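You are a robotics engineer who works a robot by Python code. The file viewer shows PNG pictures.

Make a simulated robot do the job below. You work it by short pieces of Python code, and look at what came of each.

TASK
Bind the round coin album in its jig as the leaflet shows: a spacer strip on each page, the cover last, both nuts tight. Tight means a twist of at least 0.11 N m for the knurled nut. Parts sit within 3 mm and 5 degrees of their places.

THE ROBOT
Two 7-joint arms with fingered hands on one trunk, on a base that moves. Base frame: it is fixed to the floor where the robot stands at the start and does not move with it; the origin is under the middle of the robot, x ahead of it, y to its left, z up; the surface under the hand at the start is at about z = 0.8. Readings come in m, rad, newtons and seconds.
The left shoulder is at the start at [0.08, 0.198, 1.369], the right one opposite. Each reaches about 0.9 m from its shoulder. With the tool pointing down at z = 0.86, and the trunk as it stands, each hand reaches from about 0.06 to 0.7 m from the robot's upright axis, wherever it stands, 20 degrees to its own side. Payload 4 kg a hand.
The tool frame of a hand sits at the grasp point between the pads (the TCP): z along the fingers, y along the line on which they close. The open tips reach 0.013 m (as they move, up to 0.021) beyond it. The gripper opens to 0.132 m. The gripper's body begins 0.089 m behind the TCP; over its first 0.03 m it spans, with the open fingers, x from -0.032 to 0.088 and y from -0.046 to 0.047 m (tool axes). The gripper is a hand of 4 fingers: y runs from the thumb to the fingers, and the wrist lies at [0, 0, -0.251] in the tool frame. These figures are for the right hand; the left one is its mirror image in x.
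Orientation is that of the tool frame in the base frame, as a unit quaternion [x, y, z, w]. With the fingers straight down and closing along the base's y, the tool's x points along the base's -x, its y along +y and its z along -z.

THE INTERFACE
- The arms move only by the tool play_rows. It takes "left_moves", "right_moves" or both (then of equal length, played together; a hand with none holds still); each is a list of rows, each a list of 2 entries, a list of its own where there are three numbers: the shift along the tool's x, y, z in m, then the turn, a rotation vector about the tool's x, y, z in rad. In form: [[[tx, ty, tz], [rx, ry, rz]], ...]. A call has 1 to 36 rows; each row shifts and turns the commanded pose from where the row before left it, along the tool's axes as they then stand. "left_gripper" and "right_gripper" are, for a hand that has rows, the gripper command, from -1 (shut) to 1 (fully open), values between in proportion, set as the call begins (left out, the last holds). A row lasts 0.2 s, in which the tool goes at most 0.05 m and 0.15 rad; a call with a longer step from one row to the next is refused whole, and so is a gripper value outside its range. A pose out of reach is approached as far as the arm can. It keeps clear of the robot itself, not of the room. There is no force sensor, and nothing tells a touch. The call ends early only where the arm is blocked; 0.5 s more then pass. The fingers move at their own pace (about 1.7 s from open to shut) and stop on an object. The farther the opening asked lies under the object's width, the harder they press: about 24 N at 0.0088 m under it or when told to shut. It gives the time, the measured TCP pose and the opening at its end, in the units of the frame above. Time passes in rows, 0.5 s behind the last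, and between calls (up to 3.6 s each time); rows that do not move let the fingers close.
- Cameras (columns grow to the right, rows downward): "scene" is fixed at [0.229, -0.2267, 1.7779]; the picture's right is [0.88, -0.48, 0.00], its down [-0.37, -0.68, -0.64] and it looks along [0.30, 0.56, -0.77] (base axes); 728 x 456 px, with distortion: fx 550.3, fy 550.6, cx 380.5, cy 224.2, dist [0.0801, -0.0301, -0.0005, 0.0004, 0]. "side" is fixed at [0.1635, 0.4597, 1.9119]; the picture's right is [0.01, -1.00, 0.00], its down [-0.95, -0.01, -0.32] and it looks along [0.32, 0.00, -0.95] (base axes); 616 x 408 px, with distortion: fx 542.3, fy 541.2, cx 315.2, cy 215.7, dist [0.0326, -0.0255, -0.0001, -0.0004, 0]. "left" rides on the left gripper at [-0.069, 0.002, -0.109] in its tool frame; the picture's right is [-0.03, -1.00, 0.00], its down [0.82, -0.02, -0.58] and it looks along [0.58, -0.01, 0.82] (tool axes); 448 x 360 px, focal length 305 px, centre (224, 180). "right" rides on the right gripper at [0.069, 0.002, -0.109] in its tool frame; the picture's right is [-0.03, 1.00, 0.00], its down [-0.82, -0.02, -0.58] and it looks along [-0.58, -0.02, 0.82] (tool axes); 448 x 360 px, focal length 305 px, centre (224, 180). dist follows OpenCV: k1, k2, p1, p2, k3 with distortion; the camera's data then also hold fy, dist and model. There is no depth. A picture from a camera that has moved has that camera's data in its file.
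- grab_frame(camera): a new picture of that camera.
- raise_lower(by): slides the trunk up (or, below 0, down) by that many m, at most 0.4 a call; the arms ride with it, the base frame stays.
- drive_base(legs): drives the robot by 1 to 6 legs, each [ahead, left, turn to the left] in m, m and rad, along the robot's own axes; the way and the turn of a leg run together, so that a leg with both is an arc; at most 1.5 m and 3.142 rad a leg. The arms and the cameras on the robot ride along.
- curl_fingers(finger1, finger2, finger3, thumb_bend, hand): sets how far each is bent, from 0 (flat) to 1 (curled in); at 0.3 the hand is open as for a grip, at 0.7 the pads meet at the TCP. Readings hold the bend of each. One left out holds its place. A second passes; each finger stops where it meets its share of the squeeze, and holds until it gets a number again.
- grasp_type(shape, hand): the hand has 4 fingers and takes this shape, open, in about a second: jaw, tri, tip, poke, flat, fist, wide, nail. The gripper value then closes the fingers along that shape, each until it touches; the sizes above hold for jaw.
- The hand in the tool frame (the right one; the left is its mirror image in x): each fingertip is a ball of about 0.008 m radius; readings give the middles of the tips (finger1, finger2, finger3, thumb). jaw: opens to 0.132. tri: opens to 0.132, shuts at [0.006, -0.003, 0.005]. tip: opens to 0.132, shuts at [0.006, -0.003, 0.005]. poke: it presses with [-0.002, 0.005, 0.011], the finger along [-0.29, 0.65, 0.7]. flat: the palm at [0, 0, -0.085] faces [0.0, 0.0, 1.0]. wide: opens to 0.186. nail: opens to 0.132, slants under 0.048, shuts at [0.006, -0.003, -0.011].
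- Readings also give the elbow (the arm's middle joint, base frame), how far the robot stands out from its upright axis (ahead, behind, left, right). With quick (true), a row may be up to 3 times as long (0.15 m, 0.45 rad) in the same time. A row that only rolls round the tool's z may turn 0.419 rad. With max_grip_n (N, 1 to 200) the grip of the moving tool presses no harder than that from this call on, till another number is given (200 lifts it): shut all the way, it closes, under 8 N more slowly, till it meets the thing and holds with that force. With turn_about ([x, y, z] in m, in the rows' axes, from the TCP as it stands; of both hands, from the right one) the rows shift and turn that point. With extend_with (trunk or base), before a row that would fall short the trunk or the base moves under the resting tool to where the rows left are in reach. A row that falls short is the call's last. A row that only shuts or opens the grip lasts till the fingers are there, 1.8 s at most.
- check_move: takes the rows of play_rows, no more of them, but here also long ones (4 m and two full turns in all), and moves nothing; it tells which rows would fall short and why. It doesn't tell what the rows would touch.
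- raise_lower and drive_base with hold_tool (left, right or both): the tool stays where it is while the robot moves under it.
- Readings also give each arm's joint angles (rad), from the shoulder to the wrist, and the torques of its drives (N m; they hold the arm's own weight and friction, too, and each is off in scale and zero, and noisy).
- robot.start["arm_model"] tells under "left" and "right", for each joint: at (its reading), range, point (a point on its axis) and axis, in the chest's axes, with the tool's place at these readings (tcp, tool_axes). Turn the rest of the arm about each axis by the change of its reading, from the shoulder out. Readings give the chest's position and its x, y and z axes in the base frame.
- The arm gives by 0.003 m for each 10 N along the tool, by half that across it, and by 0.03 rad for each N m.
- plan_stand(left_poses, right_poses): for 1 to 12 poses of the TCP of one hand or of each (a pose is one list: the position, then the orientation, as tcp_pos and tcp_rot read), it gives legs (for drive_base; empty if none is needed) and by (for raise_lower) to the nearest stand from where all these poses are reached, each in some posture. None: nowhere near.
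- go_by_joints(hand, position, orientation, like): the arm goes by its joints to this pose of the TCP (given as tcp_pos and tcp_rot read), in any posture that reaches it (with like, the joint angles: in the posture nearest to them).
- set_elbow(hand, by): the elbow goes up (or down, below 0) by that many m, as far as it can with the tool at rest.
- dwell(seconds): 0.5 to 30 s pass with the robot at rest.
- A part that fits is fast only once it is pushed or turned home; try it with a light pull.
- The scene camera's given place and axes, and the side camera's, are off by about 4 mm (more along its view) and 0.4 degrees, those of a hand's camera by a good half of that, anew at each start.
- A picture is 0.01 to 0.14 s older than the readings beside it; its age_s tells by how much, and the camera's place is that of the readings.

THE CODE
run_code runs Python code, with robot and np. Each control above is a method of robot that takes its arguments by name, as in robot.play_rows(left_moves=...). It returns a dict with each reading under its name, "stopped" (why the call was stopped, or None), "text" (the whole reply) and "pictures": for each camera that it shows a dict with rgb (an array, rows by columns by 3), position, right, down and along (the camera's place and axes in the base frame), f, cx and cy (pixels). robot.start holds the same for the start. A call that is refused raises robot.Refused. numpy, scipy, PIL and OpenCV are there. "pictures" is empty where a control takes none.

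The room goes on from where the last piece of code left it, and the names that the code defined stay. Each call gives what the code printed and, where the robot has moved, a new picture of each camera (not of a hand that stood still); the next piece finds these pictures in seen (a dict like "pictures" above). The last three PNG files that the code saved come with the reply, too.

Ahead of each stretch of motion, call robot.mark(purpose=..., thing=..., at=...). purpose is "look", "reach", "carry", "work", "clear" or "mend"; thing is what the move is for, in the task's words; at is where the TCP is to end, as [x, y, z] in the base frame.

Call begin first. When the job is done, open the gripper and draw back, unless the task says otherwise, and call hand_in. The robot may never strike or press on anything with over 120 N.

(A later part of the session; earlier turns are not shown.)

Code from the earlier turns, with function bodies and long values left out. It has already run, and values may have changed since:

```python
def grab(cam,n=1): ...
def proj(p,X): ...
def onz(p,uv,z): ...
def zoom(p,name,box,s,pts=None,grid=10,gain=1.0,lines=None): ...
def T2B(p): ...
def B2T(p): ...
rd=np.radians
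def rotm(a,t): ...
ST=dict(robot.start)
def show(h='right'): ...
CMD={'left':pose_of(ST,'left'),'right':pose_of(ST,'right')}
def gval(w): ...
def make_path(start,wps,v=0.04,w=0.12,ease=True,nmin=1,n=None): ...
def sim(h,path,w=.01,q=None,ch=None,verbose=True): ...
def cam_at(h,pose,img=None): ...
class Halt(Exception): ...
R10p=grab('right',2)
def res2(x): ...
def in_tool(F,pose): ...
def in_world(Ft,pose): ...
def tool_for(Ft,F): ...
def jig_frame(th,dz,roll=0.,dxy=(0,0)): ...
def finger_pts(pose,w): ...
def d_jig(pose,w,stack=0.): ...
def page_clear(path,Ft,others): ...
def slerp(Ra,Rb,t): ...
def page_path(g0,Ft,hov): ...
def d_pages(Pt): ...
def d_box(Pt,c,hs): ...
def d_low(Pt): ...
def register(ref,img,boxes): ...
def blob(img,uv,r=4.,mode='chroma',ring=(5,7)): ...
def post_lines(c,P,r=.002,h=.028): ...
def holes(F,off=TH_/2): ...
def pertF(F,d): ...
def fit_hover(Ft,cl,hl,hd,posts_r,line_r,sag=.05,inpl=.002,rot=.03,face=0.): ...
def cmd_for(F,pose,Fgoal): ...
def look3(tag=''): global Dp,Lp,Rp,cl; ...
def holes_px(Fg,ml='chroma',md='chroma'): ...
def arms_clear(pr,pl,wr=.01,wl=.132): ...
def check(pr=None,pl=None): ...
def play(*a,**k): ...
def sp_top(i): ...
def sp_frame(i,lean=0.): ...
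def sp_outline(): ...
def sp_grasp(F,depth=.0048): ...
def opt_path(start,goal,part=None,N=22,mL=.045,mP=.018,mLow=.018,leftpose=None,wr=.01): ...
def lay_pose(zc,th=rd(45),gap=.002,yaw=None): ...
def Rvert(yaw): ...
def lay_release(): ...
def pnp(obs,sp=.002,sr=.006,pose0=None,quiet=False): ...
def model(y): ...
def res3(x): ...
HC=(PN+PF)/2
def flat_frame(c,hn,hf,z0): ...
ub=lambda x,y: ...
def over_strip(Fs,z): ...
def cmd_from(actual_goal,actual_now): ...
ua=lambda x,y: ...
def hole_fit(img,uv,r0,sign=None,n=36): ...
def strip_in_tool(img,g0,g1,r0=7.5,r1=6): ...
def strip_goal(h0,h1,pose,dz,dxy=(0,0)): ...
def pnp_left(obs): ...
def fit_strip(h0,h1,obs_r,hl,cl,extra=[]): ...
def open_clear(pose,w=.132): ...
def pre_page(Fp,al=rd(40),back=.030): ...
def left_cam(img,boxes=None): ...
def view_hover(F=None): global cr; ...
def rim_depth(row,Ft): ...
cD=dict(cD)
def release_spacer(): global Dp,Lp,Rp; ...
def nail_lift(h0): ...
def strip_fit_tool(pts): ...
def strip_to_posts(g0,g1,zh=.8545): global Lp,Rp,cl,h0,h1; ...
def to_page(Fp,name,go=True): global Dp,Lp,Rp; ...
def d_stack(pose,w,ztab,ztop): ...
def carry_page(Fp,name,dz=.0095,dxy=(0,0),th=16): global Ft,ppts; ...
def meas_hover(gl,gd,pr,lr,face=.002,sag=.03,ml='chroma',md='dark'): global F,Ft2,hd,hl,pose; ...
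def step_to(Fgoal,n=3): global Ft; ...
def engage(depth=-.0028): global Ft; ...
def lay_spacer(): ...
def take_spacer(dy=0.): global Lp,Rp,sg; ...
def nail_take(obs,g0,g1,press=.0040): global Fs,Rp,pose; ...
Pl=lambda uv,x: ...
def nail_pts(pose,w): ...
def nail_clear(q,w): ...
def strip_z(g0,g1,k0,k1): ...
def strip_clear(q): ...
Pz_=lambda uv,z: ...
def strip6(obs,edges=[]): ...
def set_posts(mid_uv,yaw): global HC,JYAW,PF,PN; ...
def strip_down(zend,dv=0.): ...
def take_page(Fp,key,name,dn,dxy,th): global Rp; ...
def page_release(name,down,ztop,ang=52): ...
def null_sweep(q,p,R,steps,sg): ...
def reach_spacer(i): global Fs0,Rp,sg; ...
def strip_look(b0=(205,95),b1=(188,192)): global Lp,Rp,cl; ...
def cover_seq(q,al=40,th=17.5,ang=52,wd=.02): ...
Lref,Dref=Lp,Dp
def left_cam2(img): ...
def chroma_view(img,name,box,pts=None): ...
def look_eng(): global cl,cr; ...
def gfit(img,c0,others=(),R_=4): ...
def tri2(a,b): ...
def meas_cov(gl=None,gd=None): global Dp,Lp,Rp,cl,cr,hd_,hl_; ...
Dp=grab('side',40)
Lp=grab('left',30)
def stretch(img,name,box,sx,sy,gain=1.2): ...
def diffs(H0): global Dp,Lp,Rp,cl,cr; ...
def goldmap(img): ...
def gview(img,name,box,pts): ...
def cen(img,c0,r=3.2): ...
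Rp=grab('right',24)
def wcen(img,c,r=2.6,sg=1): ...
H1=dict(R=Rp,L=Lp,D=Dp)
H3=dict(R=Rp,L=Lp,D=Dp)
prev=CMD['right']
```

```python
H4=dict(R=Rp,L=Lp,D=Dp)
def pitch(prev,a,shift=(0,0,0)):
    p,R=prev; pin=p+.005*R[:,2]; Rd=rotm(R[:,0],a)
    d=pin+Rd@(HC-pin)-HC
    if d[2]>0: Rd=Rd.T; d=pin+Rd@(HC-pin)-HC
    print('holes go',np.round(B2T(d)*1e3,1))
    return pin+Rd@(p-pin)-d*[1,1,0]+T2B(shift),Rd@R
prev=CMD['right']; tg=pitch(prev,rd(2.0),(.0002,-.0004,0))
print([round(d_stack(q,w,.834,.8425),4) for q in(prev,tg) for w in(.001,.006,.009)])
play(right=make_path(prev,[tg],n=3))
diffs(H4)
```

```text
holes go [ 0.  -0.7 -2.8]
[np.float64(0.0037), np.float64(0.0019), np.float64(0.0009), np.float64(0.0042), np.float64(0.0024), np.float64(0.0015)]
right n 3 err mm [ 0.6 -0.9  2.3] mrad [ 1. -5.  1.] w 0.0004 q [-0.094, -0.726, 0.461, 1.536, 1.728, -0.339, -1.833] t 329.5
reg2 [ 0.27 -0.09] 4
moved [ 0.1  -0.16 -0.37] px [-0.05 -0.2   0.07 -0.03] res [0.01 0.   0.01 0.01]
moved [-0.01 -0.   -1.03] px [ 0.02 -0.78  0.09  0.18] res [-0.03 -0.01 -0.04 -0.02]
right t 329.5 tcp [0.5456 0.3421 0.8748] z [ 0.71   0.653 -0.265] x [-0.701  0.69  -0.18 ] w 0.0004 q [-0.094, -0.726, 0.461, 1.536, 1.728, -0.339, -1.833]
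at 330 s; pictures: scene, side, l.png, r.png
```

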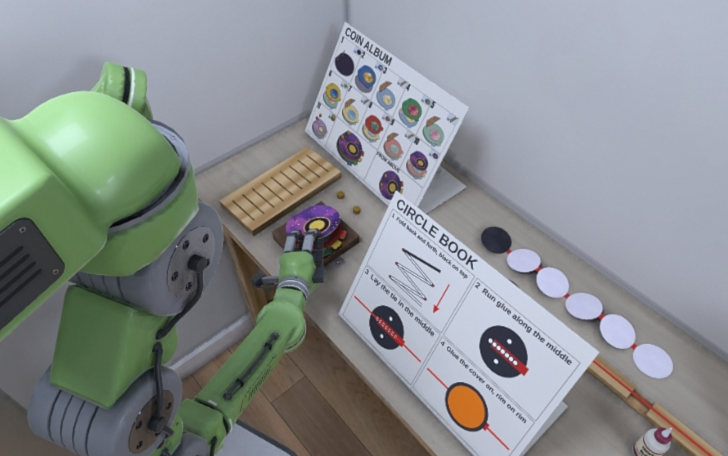

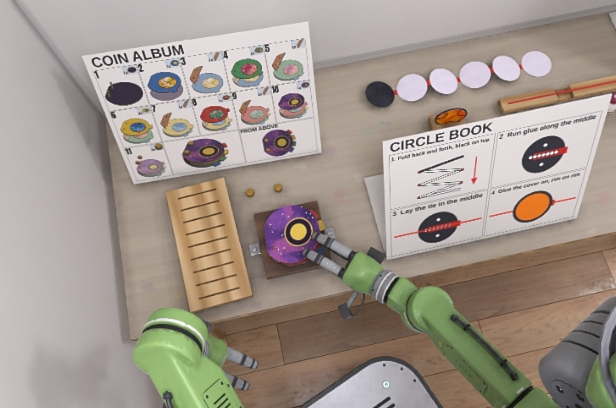

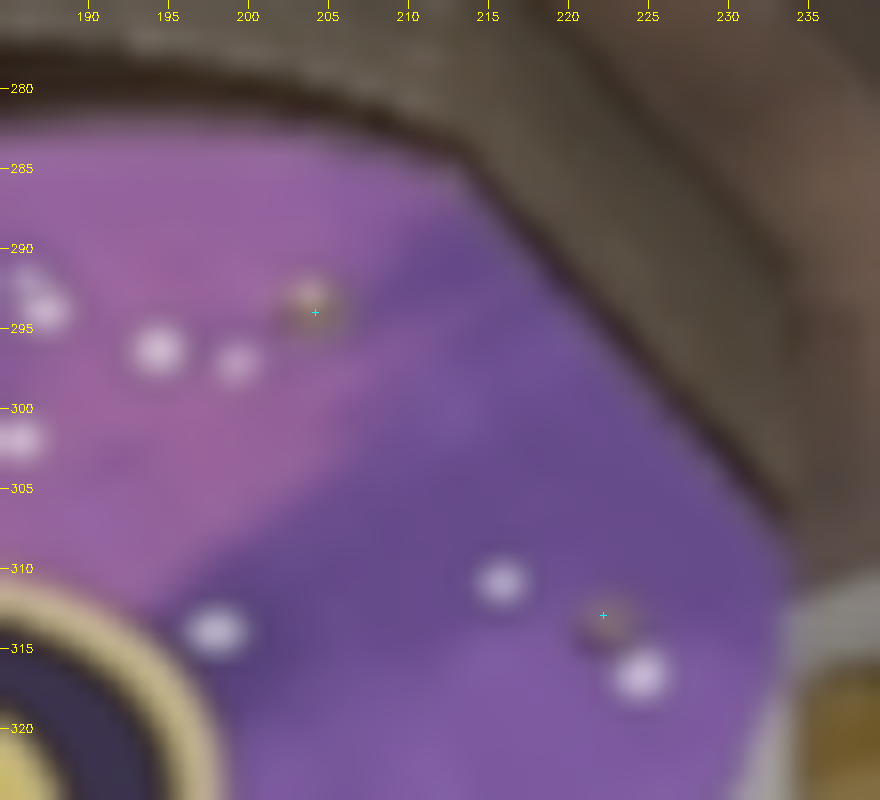

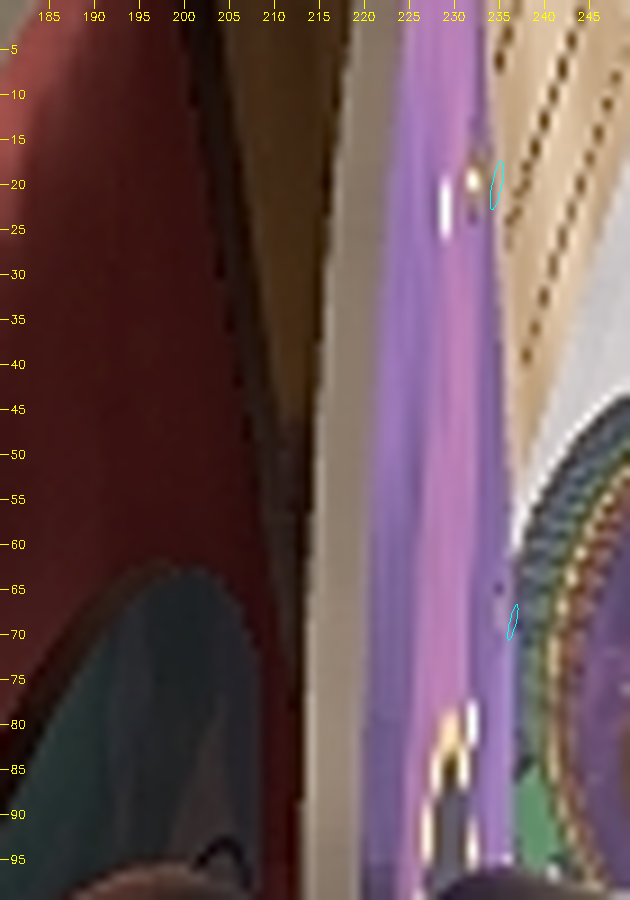

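```python
H5=dict(R=Rp,L=Lp,D=Dp)
prev=CMD['right']; hz=T2B([np.sin(rd(57)),np.cos(rd(57)),0])
robot.mark(purpose='clear',thing='cover',at=(prev[0]-hz*.022).tolist())
play(right=[prev]*2,rg=gval(.007),max_grip_n=30)
diffs(H5); print(ST['right_fingertips'])
zoom(Rp,'r2.png',(60,0,300,220),4,grid=20,gain=1.4)
```

```text
right n 2 err mm [ 0.2 -1.3  2.1] mrad [ 1. -5.  1.] w 0.0046 q [-0.094, -0.726, 0.459, 1.536, 1.73, -0.339, -1.834] t 330.7
reg2 [ 0.36 -0.1 ] 4
moved [ 0.23  0.15 -0.2 ] px [ 0.23 -0.09 -0.08 -0.06] res [-0. -0. -0. -0.]
moved [-0.03 -0.05 -3.02] px [-0.05 -2.29  0.14  0.44] res [0.01 0.   0.01 0.01]
right t 330.7 tcp [0.5451 0.3417 0.8746] z [ 0.71   0.653 -0.265] x [-0.701  0.69  -0.18 ] w 0.0046 q [-0.094, -0.726, 0.459, 1.536, 1.73, -0.339, -1.834]
[[0.0186, 0.0104, 0.0052], [-0.0177, 0.0123, 0.0061], [-0.0179, -0.0109, 0.0058], [0.0175, -0.0105, 0.0053]]
at 331 s; pictures: scene, right, side, l.png, r.png, r2.png
```

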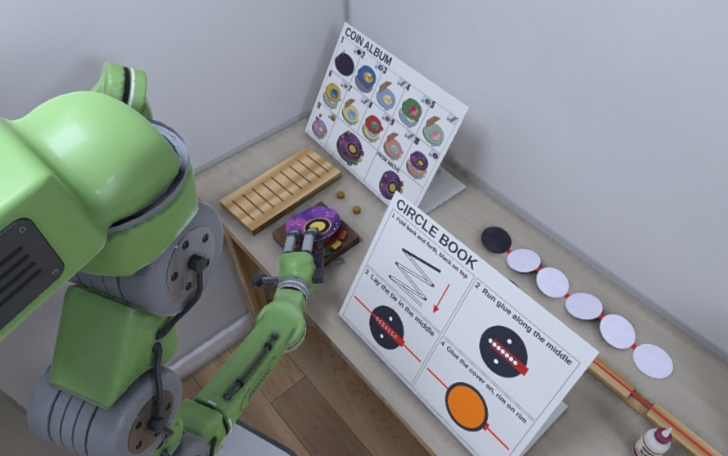

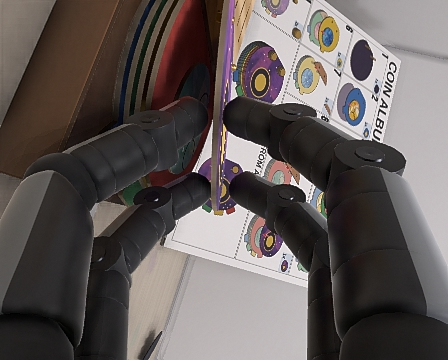

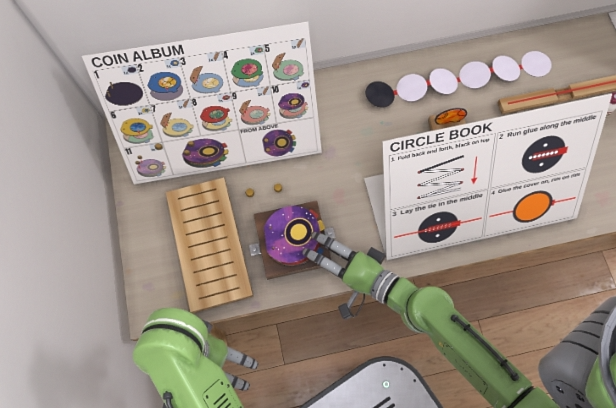

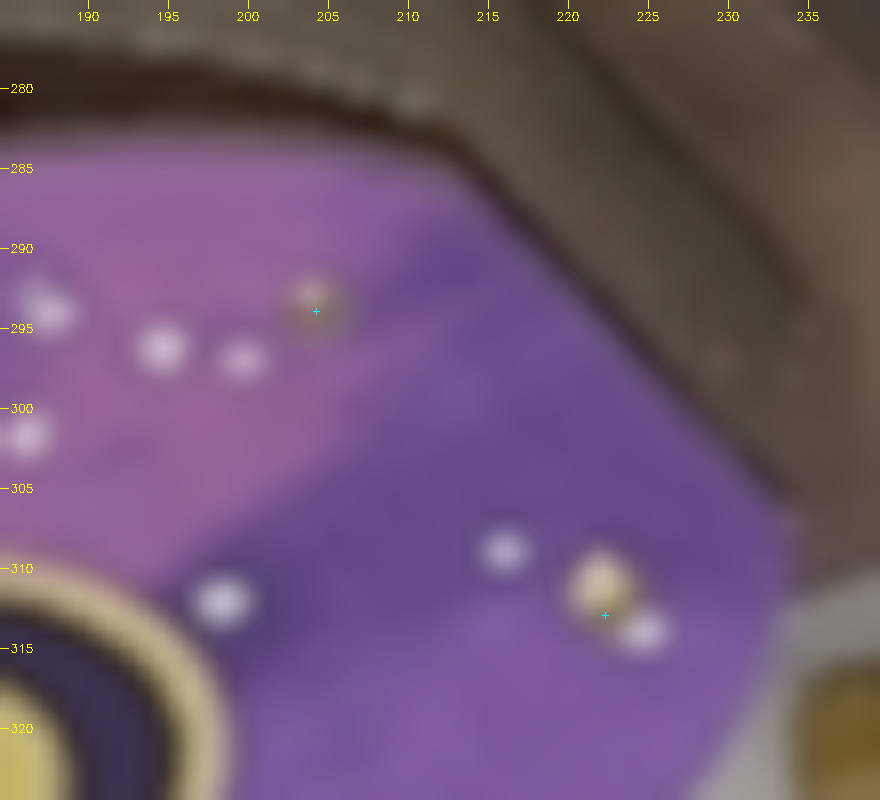

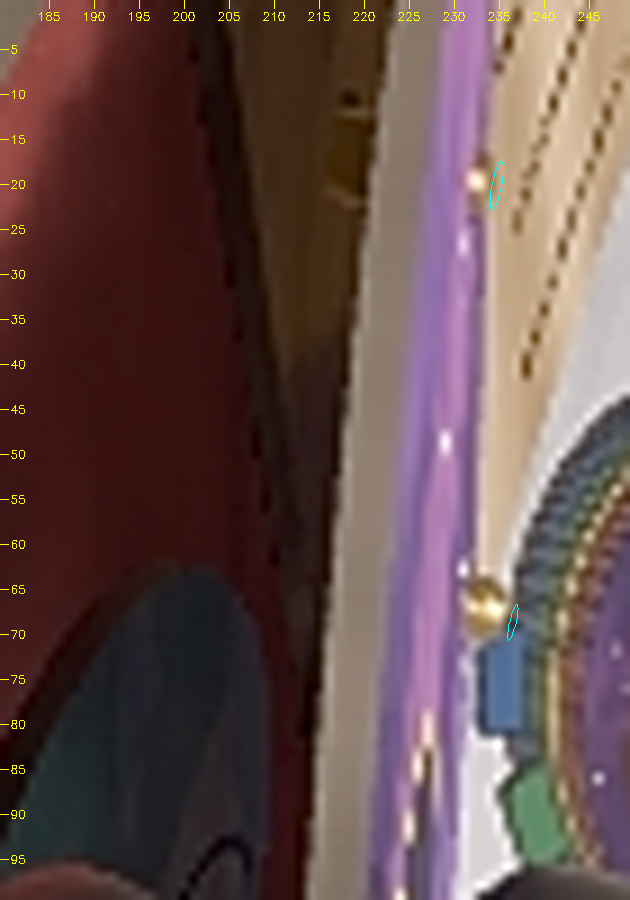

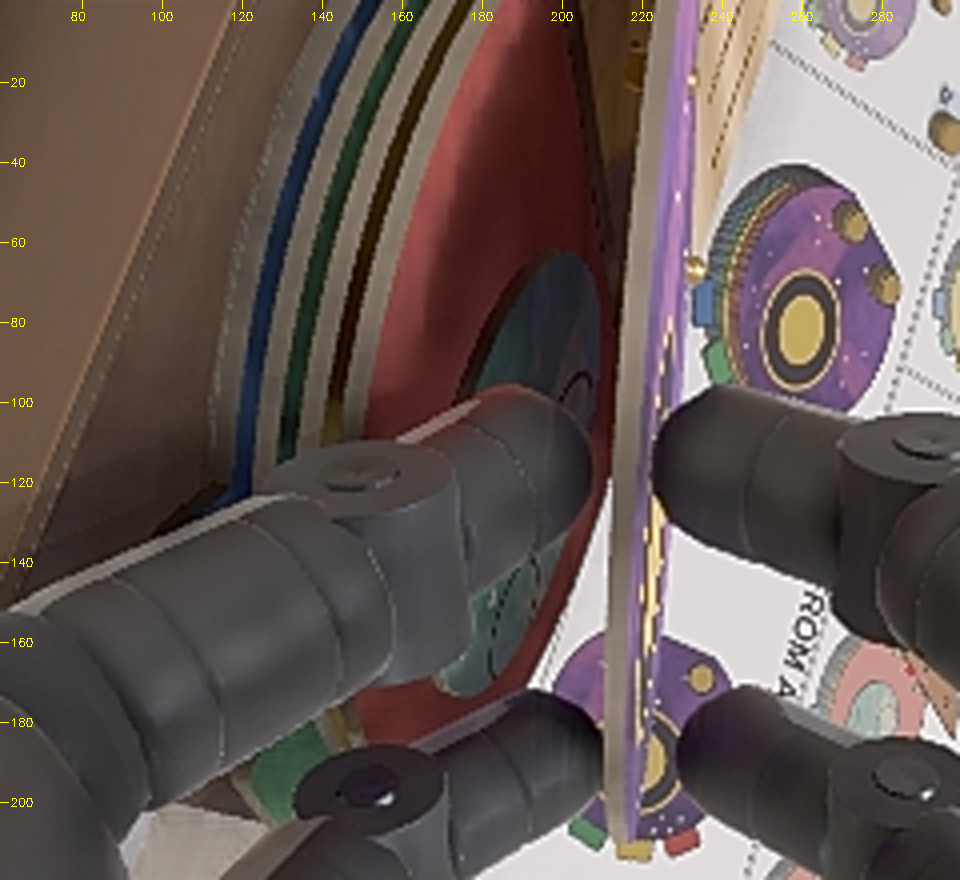

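```python
p2,R=CMD['right']; bk=[(p2-hz*k-[0,0,.0005*min(k/.007,1)+.15*max(k-.007,0)],R) for k in(.0025,.006,.010,.014,.018,.022)]
print([float(round(d_stack(q,.007,.834,.8425),4)) for q in bk]); sim('right',bk)
if check(bk):
    try: play(right=bk)
    except Halt as e: print('halt',e)
    show(); look3(); cl=left_cam2(Lp)
    zoom(Lp,'l.png',(120,250,260,345),7,grid=10,gain=1.3); zoom(Rp,'r.png',(60,0,300,220),4,grid=20,gain=1.4); zoom(Dp,'d.png',(245,195,340,290),9,grid=10,gain=1.2)
```

```text
[0.0035, 0.0052, 0.0073, 0.009, 0.0115, 0.0128]
right rows 6 ik err 0.0001 leaflet clr 0.057 q end [-0.07 -0.75  0.42  1.58  1.78 -0.36 -1.88] qmin [-0.09 -0.75  0.42  1.53  1.72 -0.36 -1.88] qmax [-0.07 -0.73  0.47  1.58  1.78 -0.34 -1.82]
every row is in reach
right n 6 err mm [ 0.5  0.2 -0.1] mrad [ 1. -5.  1.] w 0.0062 q [-0.077, -0.749, 0.391, 1.6, 1.806, -0.361, -1.908] t 332.4
right t 332.4 tcp [0.527  0.3312 0.8697] z [ 0.71   0.653 -0.265] x [-0.701  0.69  -0.18 ] w 0.0062 q [-0.077, -0.749, 0.391, 1.6, 1.806, -0.361, -1.908]
left reg [[0.54, -0.22, 0.24], [0.39, -0.07, 0.31], [2.01, -2.95, 1.01], [0.76, -0.21, 1.11]]
reg2 [ 0.39 -0.13] 4
at 332 s; pictures: scene, right, side, l.png, r.png, d.png
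```

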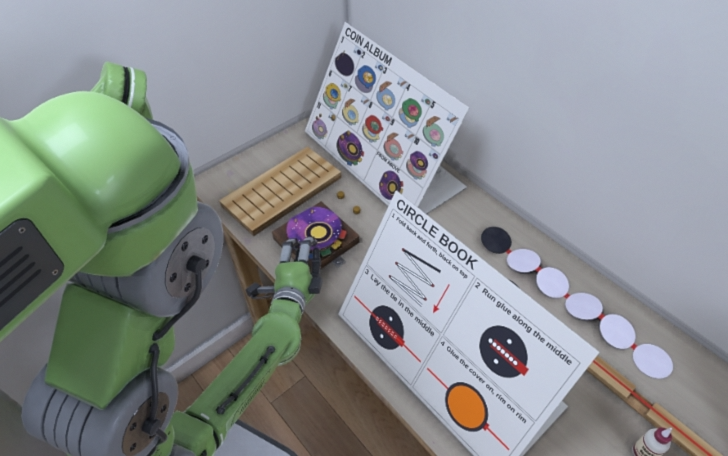

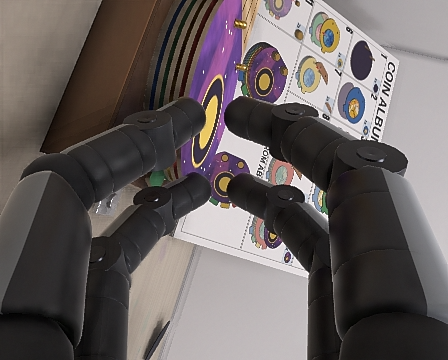

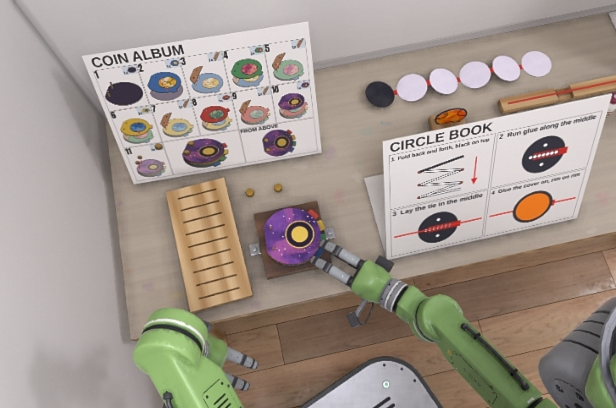

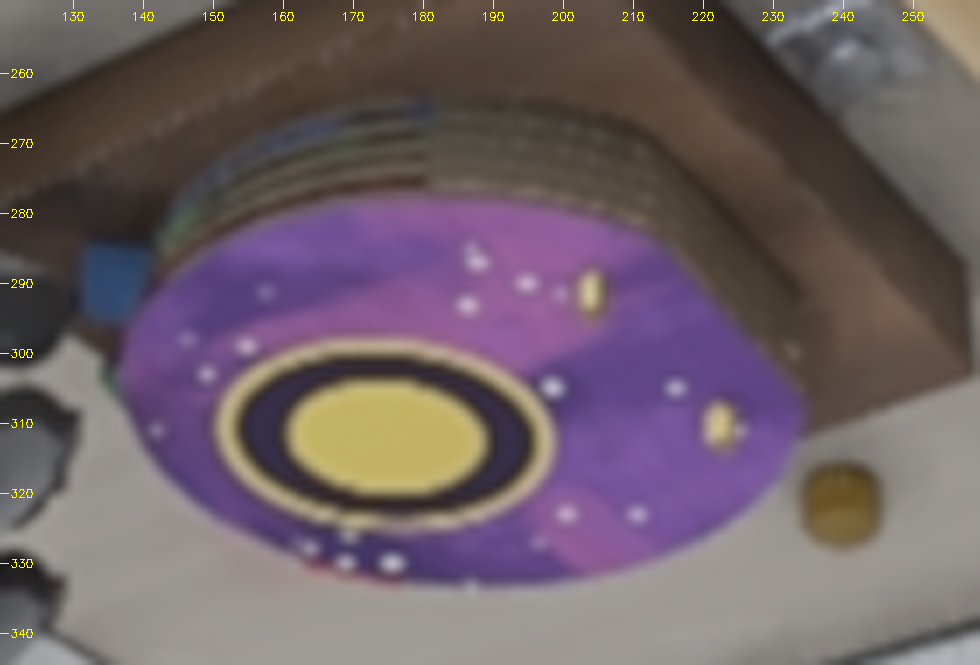

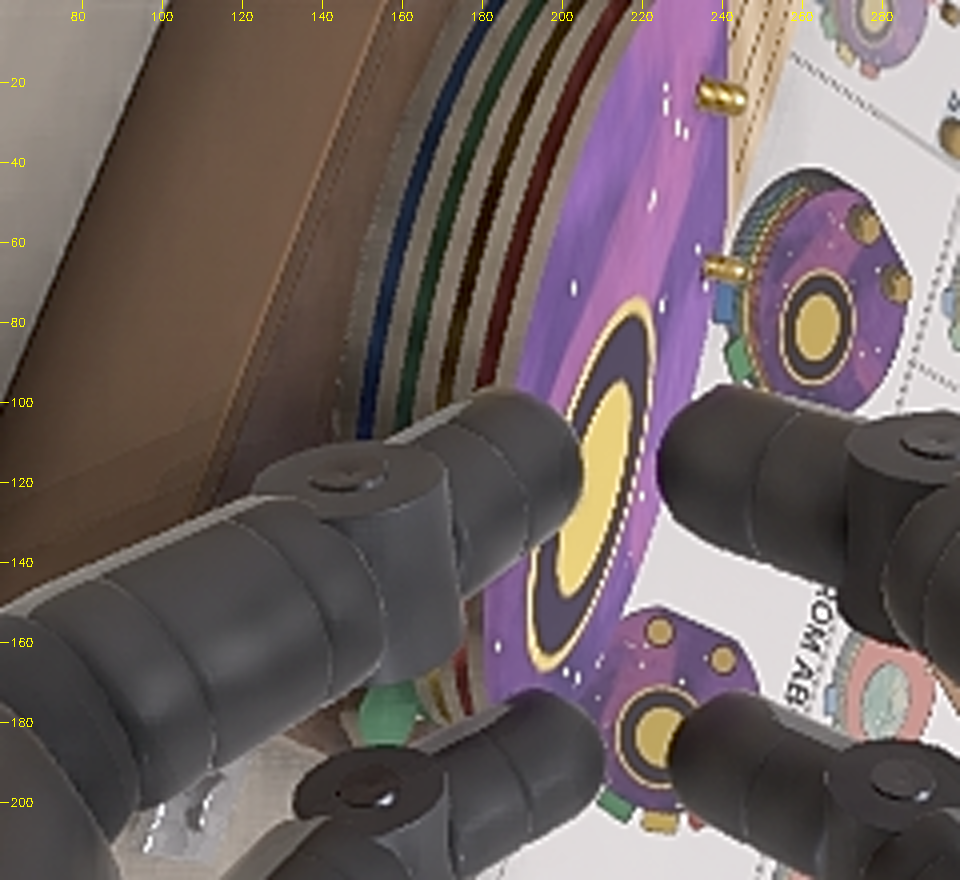

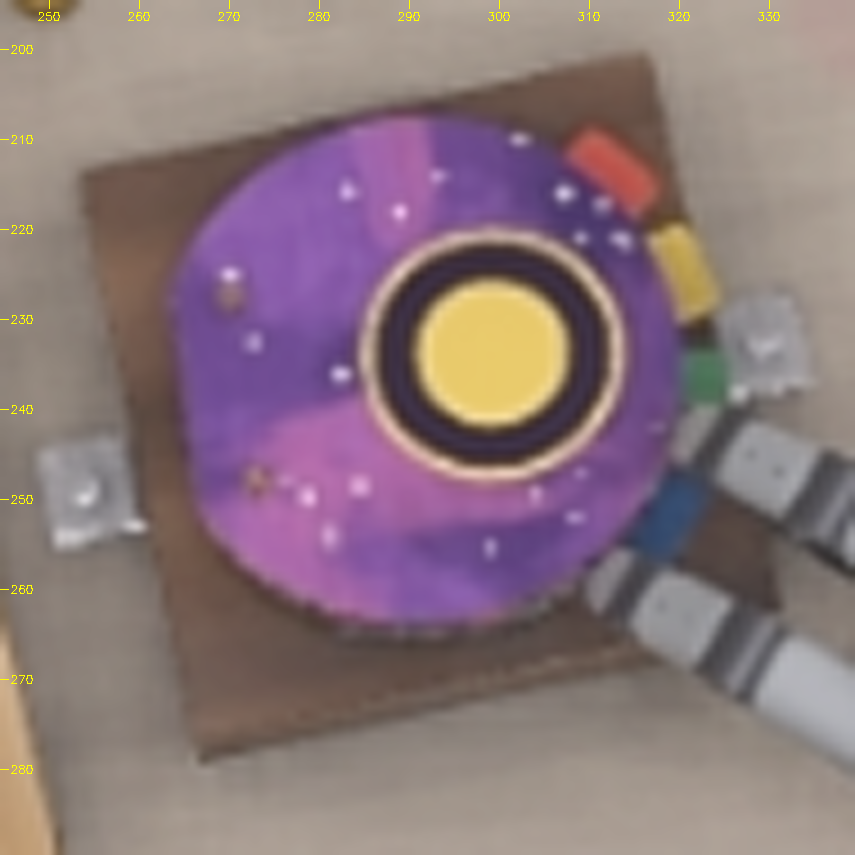

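```python
print(ST['right_bend'],ST['right_fingertips'],ST['right_joint torques'])
Sp=grab('scene',10); Lp=grab('left',20); Dp=grab('side',20); cl=left_cam2(Lp)
zoom(Lp,'l.png',(225,295,295,335),14,grid=5,gain=1.4); zoom(Dp,'d.png',(235,150,300,205),14,grid=5,gain=1.1); zoom(Dp,'d2.png',(120,120,330,200),5,grid=20)
for uv in((135,183),(322,153)): print('leaflet foot',np.round(B2T(onz(cD,uv,.802)),3))
```

```text
[0.69, 0.68, 0.68, 0.68] [[0.0179, 0.0109, 0.0055], [-0.0181, 0.0108, 0.0049], [-0.0179, -0.0109, 0.0058], [0.0183, -0.0116, 0.0062]] [0.21, -0.98, 6.18, 10.25, 0.19, -0.18, 0.03]
reg2 [ 0.39 -0.13] 4
leaflet foot [0.796 0.688 0.802]
leaflet foot [0.771 0.271 0.802]
at 332 s; pictures: l.png, d.png, d2.png
```

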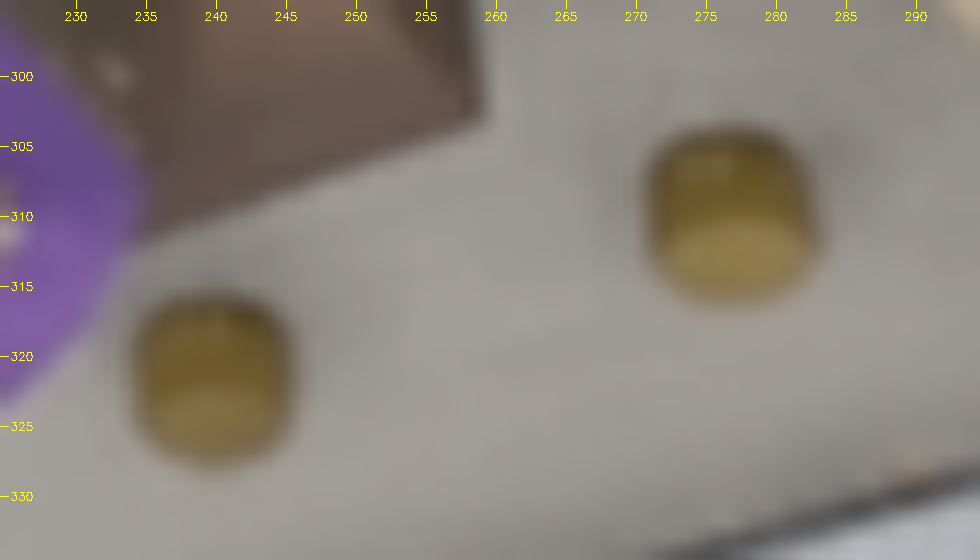

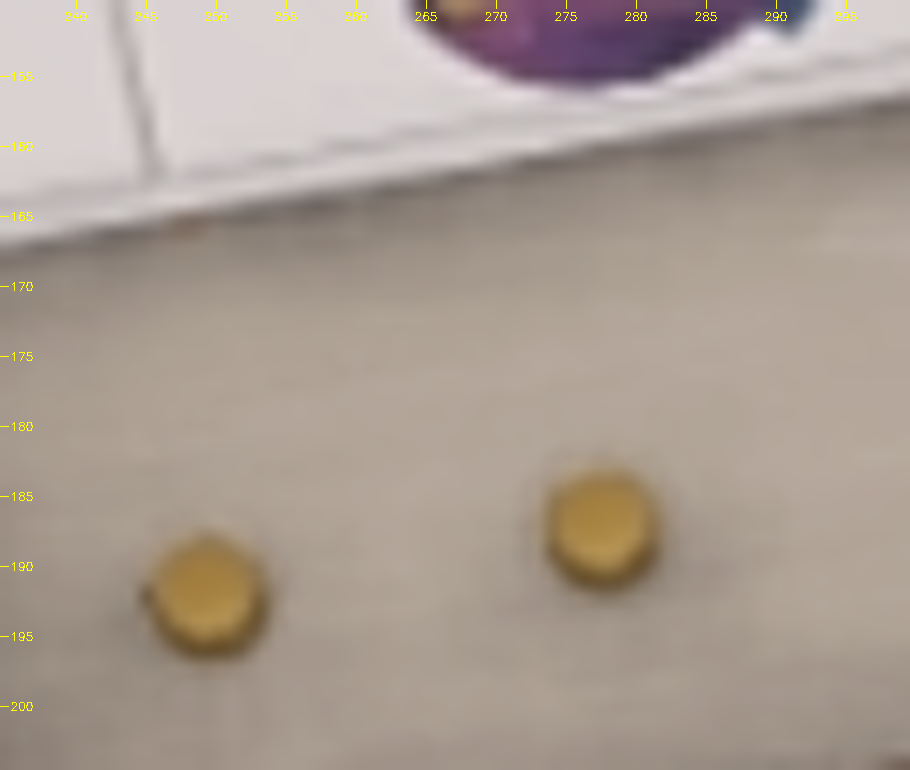

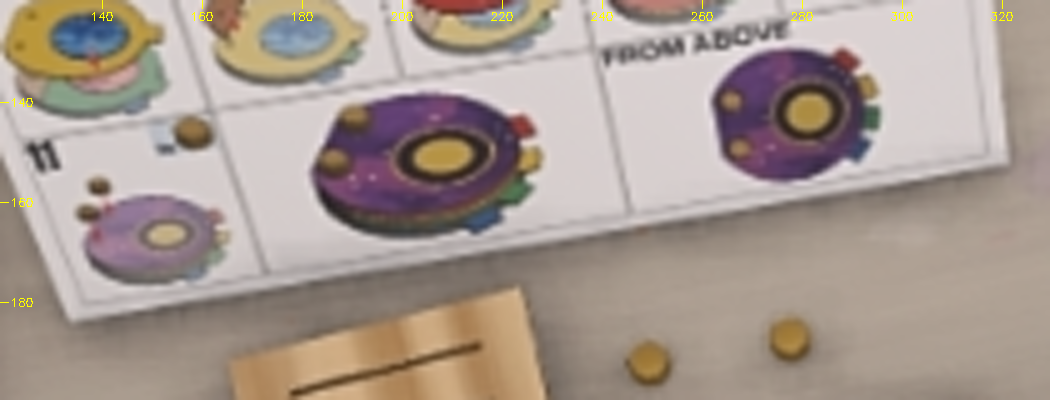

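```python
N1=tri2(np.array([277.,313.3]),np.array([249.2,191.6])); N2=tri2(np.array([240.,325.2]),np.array([277.5,186.7]))
print(B2T(N1[0]),N1[1],B2T(N2[0]),N2[1],B2T(onz(cD,(249.2,191.6),.812)),B2T(onz(cD,(277.5,186.7),.812)))
PIN=np.array([.018,0,.005])
def nut_pose(P,phi,zc,pin=PIN):
    "tool pose with the pinch point over P (base xy), ball centres at height zc, idle pair toward phi"
    R=Rvert(rd(phi)); return np.array([P[0],P[1],zc])-R@pin,R
print(np.round(B2T(Rvert(rd(90))[:,0]),2))
N1=T2B([*B2T(onz(cD,(249.2,191.6),.812))[:2],.8]); N2=T2B([*B2T(onz(cD,(277.5,186.7),.812))[:2],.8])
def d_low(Pt): return np.minimum.reduce([d_box(Pt,[.617,.555,.81],[.137,.07,.029]),d_box(Pt,[.587,.381,.8235],[.071,.071,.0235]),d_box(Pt,[.588,.4224,.83],[.025,.004,.0245])])
for phi in(0,45,90):
    goal=nut_pose(N2,phi,.838)
    pa=make_path(CMD['right'],opt_path(CMD['right'],goal,wr=.03,mLow=.022),v=.035,w=.14)
    print(phi,len(pa)); Q,_,_=sim('right',pa+[nut_pose(N2,phi,.8098)],w=.03)
```

```text
[0.7148 0.4484 0.8103] [-0.1869 -0.0195 -0.2622 -0.0981] [0.7116 0.386  0.8108] [-0.2284 -0.0443 -0.2972 -0.1486] [0.7138 0.4478 0.812 ] [0.7106 0.3855 0.812 ]
[-0. -1.  0.]
short [ 0.     -8.93    0.0002 -0.1349  0.0001] min [ 0.045  8.948 -0.008  0.175 -0.008]
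0 13
right rows 14 ik err 0.0034 leaflet clr 0.045 q end [-0.15  1.13 -0.23  0.29  0.4  -1.4  -0.68] qmin [-0.15 -0.8  -0.23  0.18  0.4  -1.61 -1.69] qmax [ 0.02  1.13  1.13  1.54  1.66 -0.48 -0.53]
short [-0.0089 -8.93    0.0002 -0.1381  0.0001] min [ 0.054  8.948 -0.008  0.178 -0.008]
45 15
right rows 16 ik err 0.0051 leaflet clr 0.054 q end [-0.18  1.16 -0.25  0.26  0.39 -1.37 -1.45] qmin [-0.18 -0.8  -0.25  0.24  0.39 -1.68 -1.68] qmax [ 0.03  1.16  1.06  1.53  1.63 -0.5  -0.91]
short [-0.0116 -8.93    0.0002 -0.1409  0.0001] min [ 0.057  8.948 -0.008  0.181 -0.008]
90 20
right rows 21 ik err 0.0002 leaflet clr 0.057 q end [-0.2   0.96  0.    0.28  0.42 -1.47 -2.18] qmin [-0.2  -0.78  0.    0.28  0.42 -1.7  -2.18] qmax [ 0.04  0.96  0.95  1.55  1.67 -0.48 -1.26]
at 332 s; pictures: none, as the robot has not moved
```

```python
goal=nut_pose(N2,90,.838); p,R=CMD['right']; st=(p+T2B([0,0,.014]),R)
pa=[st]+make_path(st,opt_path(st,goal,wr=.03,mLow=.022),v=.035,w=.14)
print(len(pa),[float(round(d_stack(q,.03,.843,.8475),3)) for q in [CMD['right']]+pa]); print([float(round(open_clear(q,.03),3)) for q in pa])
print([np.round(B2T(q[0]),3).tolist() for q in pa[::3]])
print(arms_clear(pa,[CMD['left']],wr=.03)); check(pa+[nut_pose(N2,90,.8096)])
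```

```text
short [-0.0109 -8.93    0.0003 -0.1375  0.    ] min [ 0.056  8.948  0.002  0.177 -0.02 ]
21 [0.004, 0.011, 0.012, 0.014, 0.018, 0.023, 0.025, 0.027, 0.028, 0.027, 0.027, 0.029, 0.032, 0.029, 0.028, 0.027, 0.027, 0.026, 0.024, 0.019, 0.013, 0.01]
[0.002, 0.005, 0.017, 0.023, 0.027, 0.03, 0.029, 0.029, 0.028, 0.027, 0.027, 0.029, 0.028, 0.024, 0.022, 0.022, 0.022, 0.022, 0.018, 0.014, 0.011]
[[0.526, 0.331, 0.884], [0.569, 0.356, 0.91], [0.611, 0.372, 0.911], [0.647, 0.383, 0.904], [0.678, 0.391, 0.896], [0.702, 0.397, 0.884], [0.712, 0.402, 0.862]]
right rows 21 ik err 0.0002 leaflet clr 0.056 q end [-0.2   0.77  0.32  0.26  0.48 -1.61 -2.12] qmin [-0.2  -0.85  0.32  0.26  0.48 -1.66 -2.12] qmax [ 0.    0.77  1.06  1.6   1.69 -0.36 -1.26]
arm to arm 0.177 left q [-0.04 -0.95  1.61  1.2   2.25  2.38 -0.23]
(np.float64(0.17745552476422327), np.float64(0.05590715688205278))
every row is in reach
at 332 s; pictures: scene, side
```

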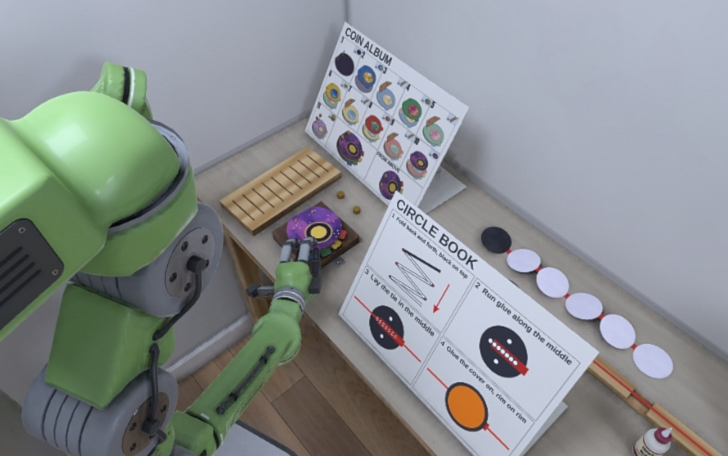

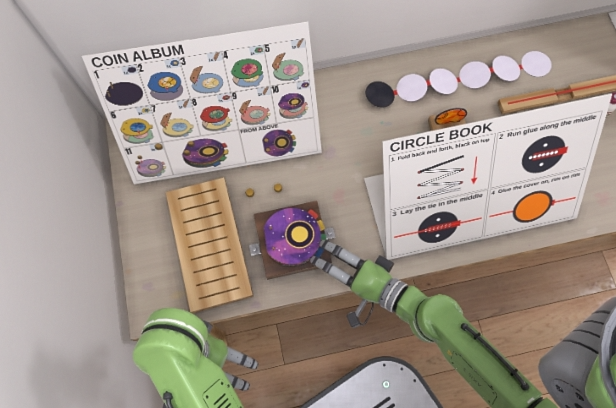

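```python
print([round(d_stack(nut_pose(N2,90,z),.028,.843,.8475),4) for z in(.838,.825,.8096)])
st=(p+T2B([.006,.003,.016]),R)
pa=[st]+make_path(st,opt_path(st,goal,wr=.03,mLow=.022),v=.035,w=.14); print([float(round(d_stack(q,.028,.843,.8475),3)) for q in pa])
if check(pa):
    robot.mark(purpose='reach',thing='knurled nut',at=nut_pose(N2,90,.8096)[0].tolist())
    play(right=pa,rg=gval(.028),max_grip_n=30); show(); print(ST['right_bend'],ST['right_fingertips'],ST['chest position'])
    Rp=grab('right',8); cr=cam_at('right',CMD['right']); t=np.linspace(0,2*np.pi,40)
    def nut_lines(c,B,h=.012,r=.009): return [proj(c,B+np.c_[r*np.cos(t),r*np.sin(t),z+0*t]) for z in(0,h)]
    zoom(Rp,'r.png',(160,40,280,150),8,grid=10,gain=1.3,lines=nut_lines(cr,N2))
```

```text
[np.float64(0.0107), np.float64(0.0057), np.float64(0.0003)]
short [-0.0114 -8.93    0.0001 -0.1356  0.    ] min [ 0.056  8.948 -0.     0.176 -0.015]
[0.009, 0.009, 0.009, 0.011, 0.016, 0.02, 0.024, 0.026, 0.027, 0.027, 0.028, 0.033, 0.03, 0.028, 0.028, 0.027, 0.027, 0.024, 0.02, 0.014, 0.011]
every row is in reach
right n 21 err mm [0.4 0.1 0.6] mrad [-0. -3. -1.] w 0.0282 q [-0.199, 0.733, 0.354, 0.264, 0.476, -1.611, -2.121] t 337.2
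right t 337.2 tcp [0.7111 0.4036 0.8436] z [ 0.003 -0.    -1.   ] x [-0.001 -1.     0.   ] w 0.0282 q [-0.199, 0.733, 0.354, 0.264, 0.476, -1.611, -2.121]
[0.61, 0.62, 0.62, 0.61] [[0.0178, 0.0223, 0.0055], [-0.0188, 0.0222, 0.004], [-0.0177, -0.0223, 0.0054], [0.0183, -0.0225, 0.0055]] [0.0142, 0.2827, 1.3683]
at 337 s; pictures: scene, right, side, r.png
```

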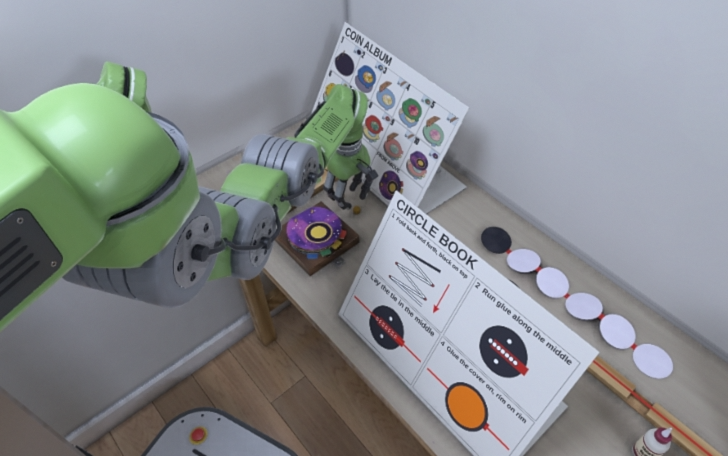

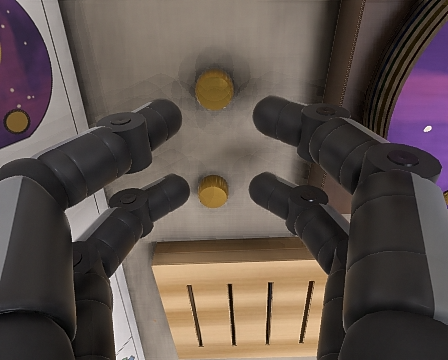

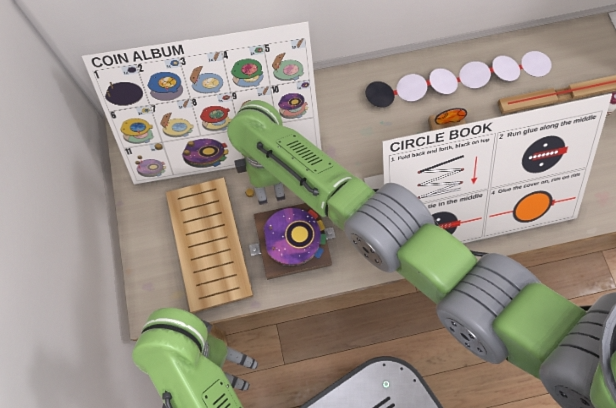

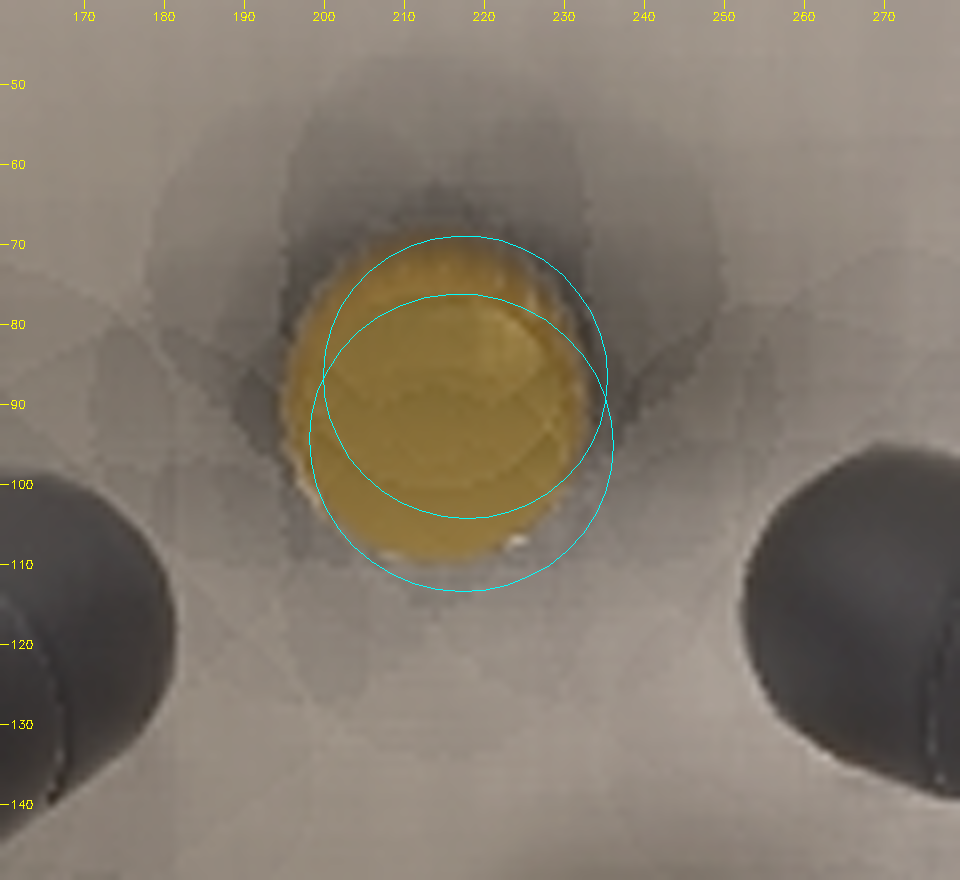

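```python
N2c=N2+T2B([.0016,-.0005,0]); gp=nut_pose(N2c,90,.8096); prev=CMD['right']
play(right=make_path(prev,[(gp[0]+[0,0,.012],gp[1]),gp],n=5)); show(); print(ST['chest position'])
Rp=grab('right',8); Lp=grab('left',10); cr=cam_at('right',CMD['right'])
zoom(Rp,'r.png',(160,60,280,170),8,grid=10,gain=1.3,lines=nut_lines(cr,N2c)); zoom(Lp,'l.png',(205,290,295,350),10,grid=5,gain=1.4); zoom(R10p,'a.png',(180,70,255,140),12,grid=10,gain=1.3)
```

```text
right n 5 err mm [-0.6  0.5  0.6] mrad [-3. -2.  1.] w 0.0283 q [-0.195, 0.904, 0.122, 0.202, 0.417, -1.454, -2.183] t 339.2
right t 339.2 tcp [0.7117 0.4035 0.8152] z [ 0.002 -0.003 -1.   ] x [ 0.001 -1.     0.003] w 0.0283 q [-0.195, 0.904, 0.122, 0.202, 0.417, -1.454, -2.183]
[0.0144, 0.2833, 1.3642]
at 339 s; pictures: scene, right, side, r.png, l.png, a.png
```

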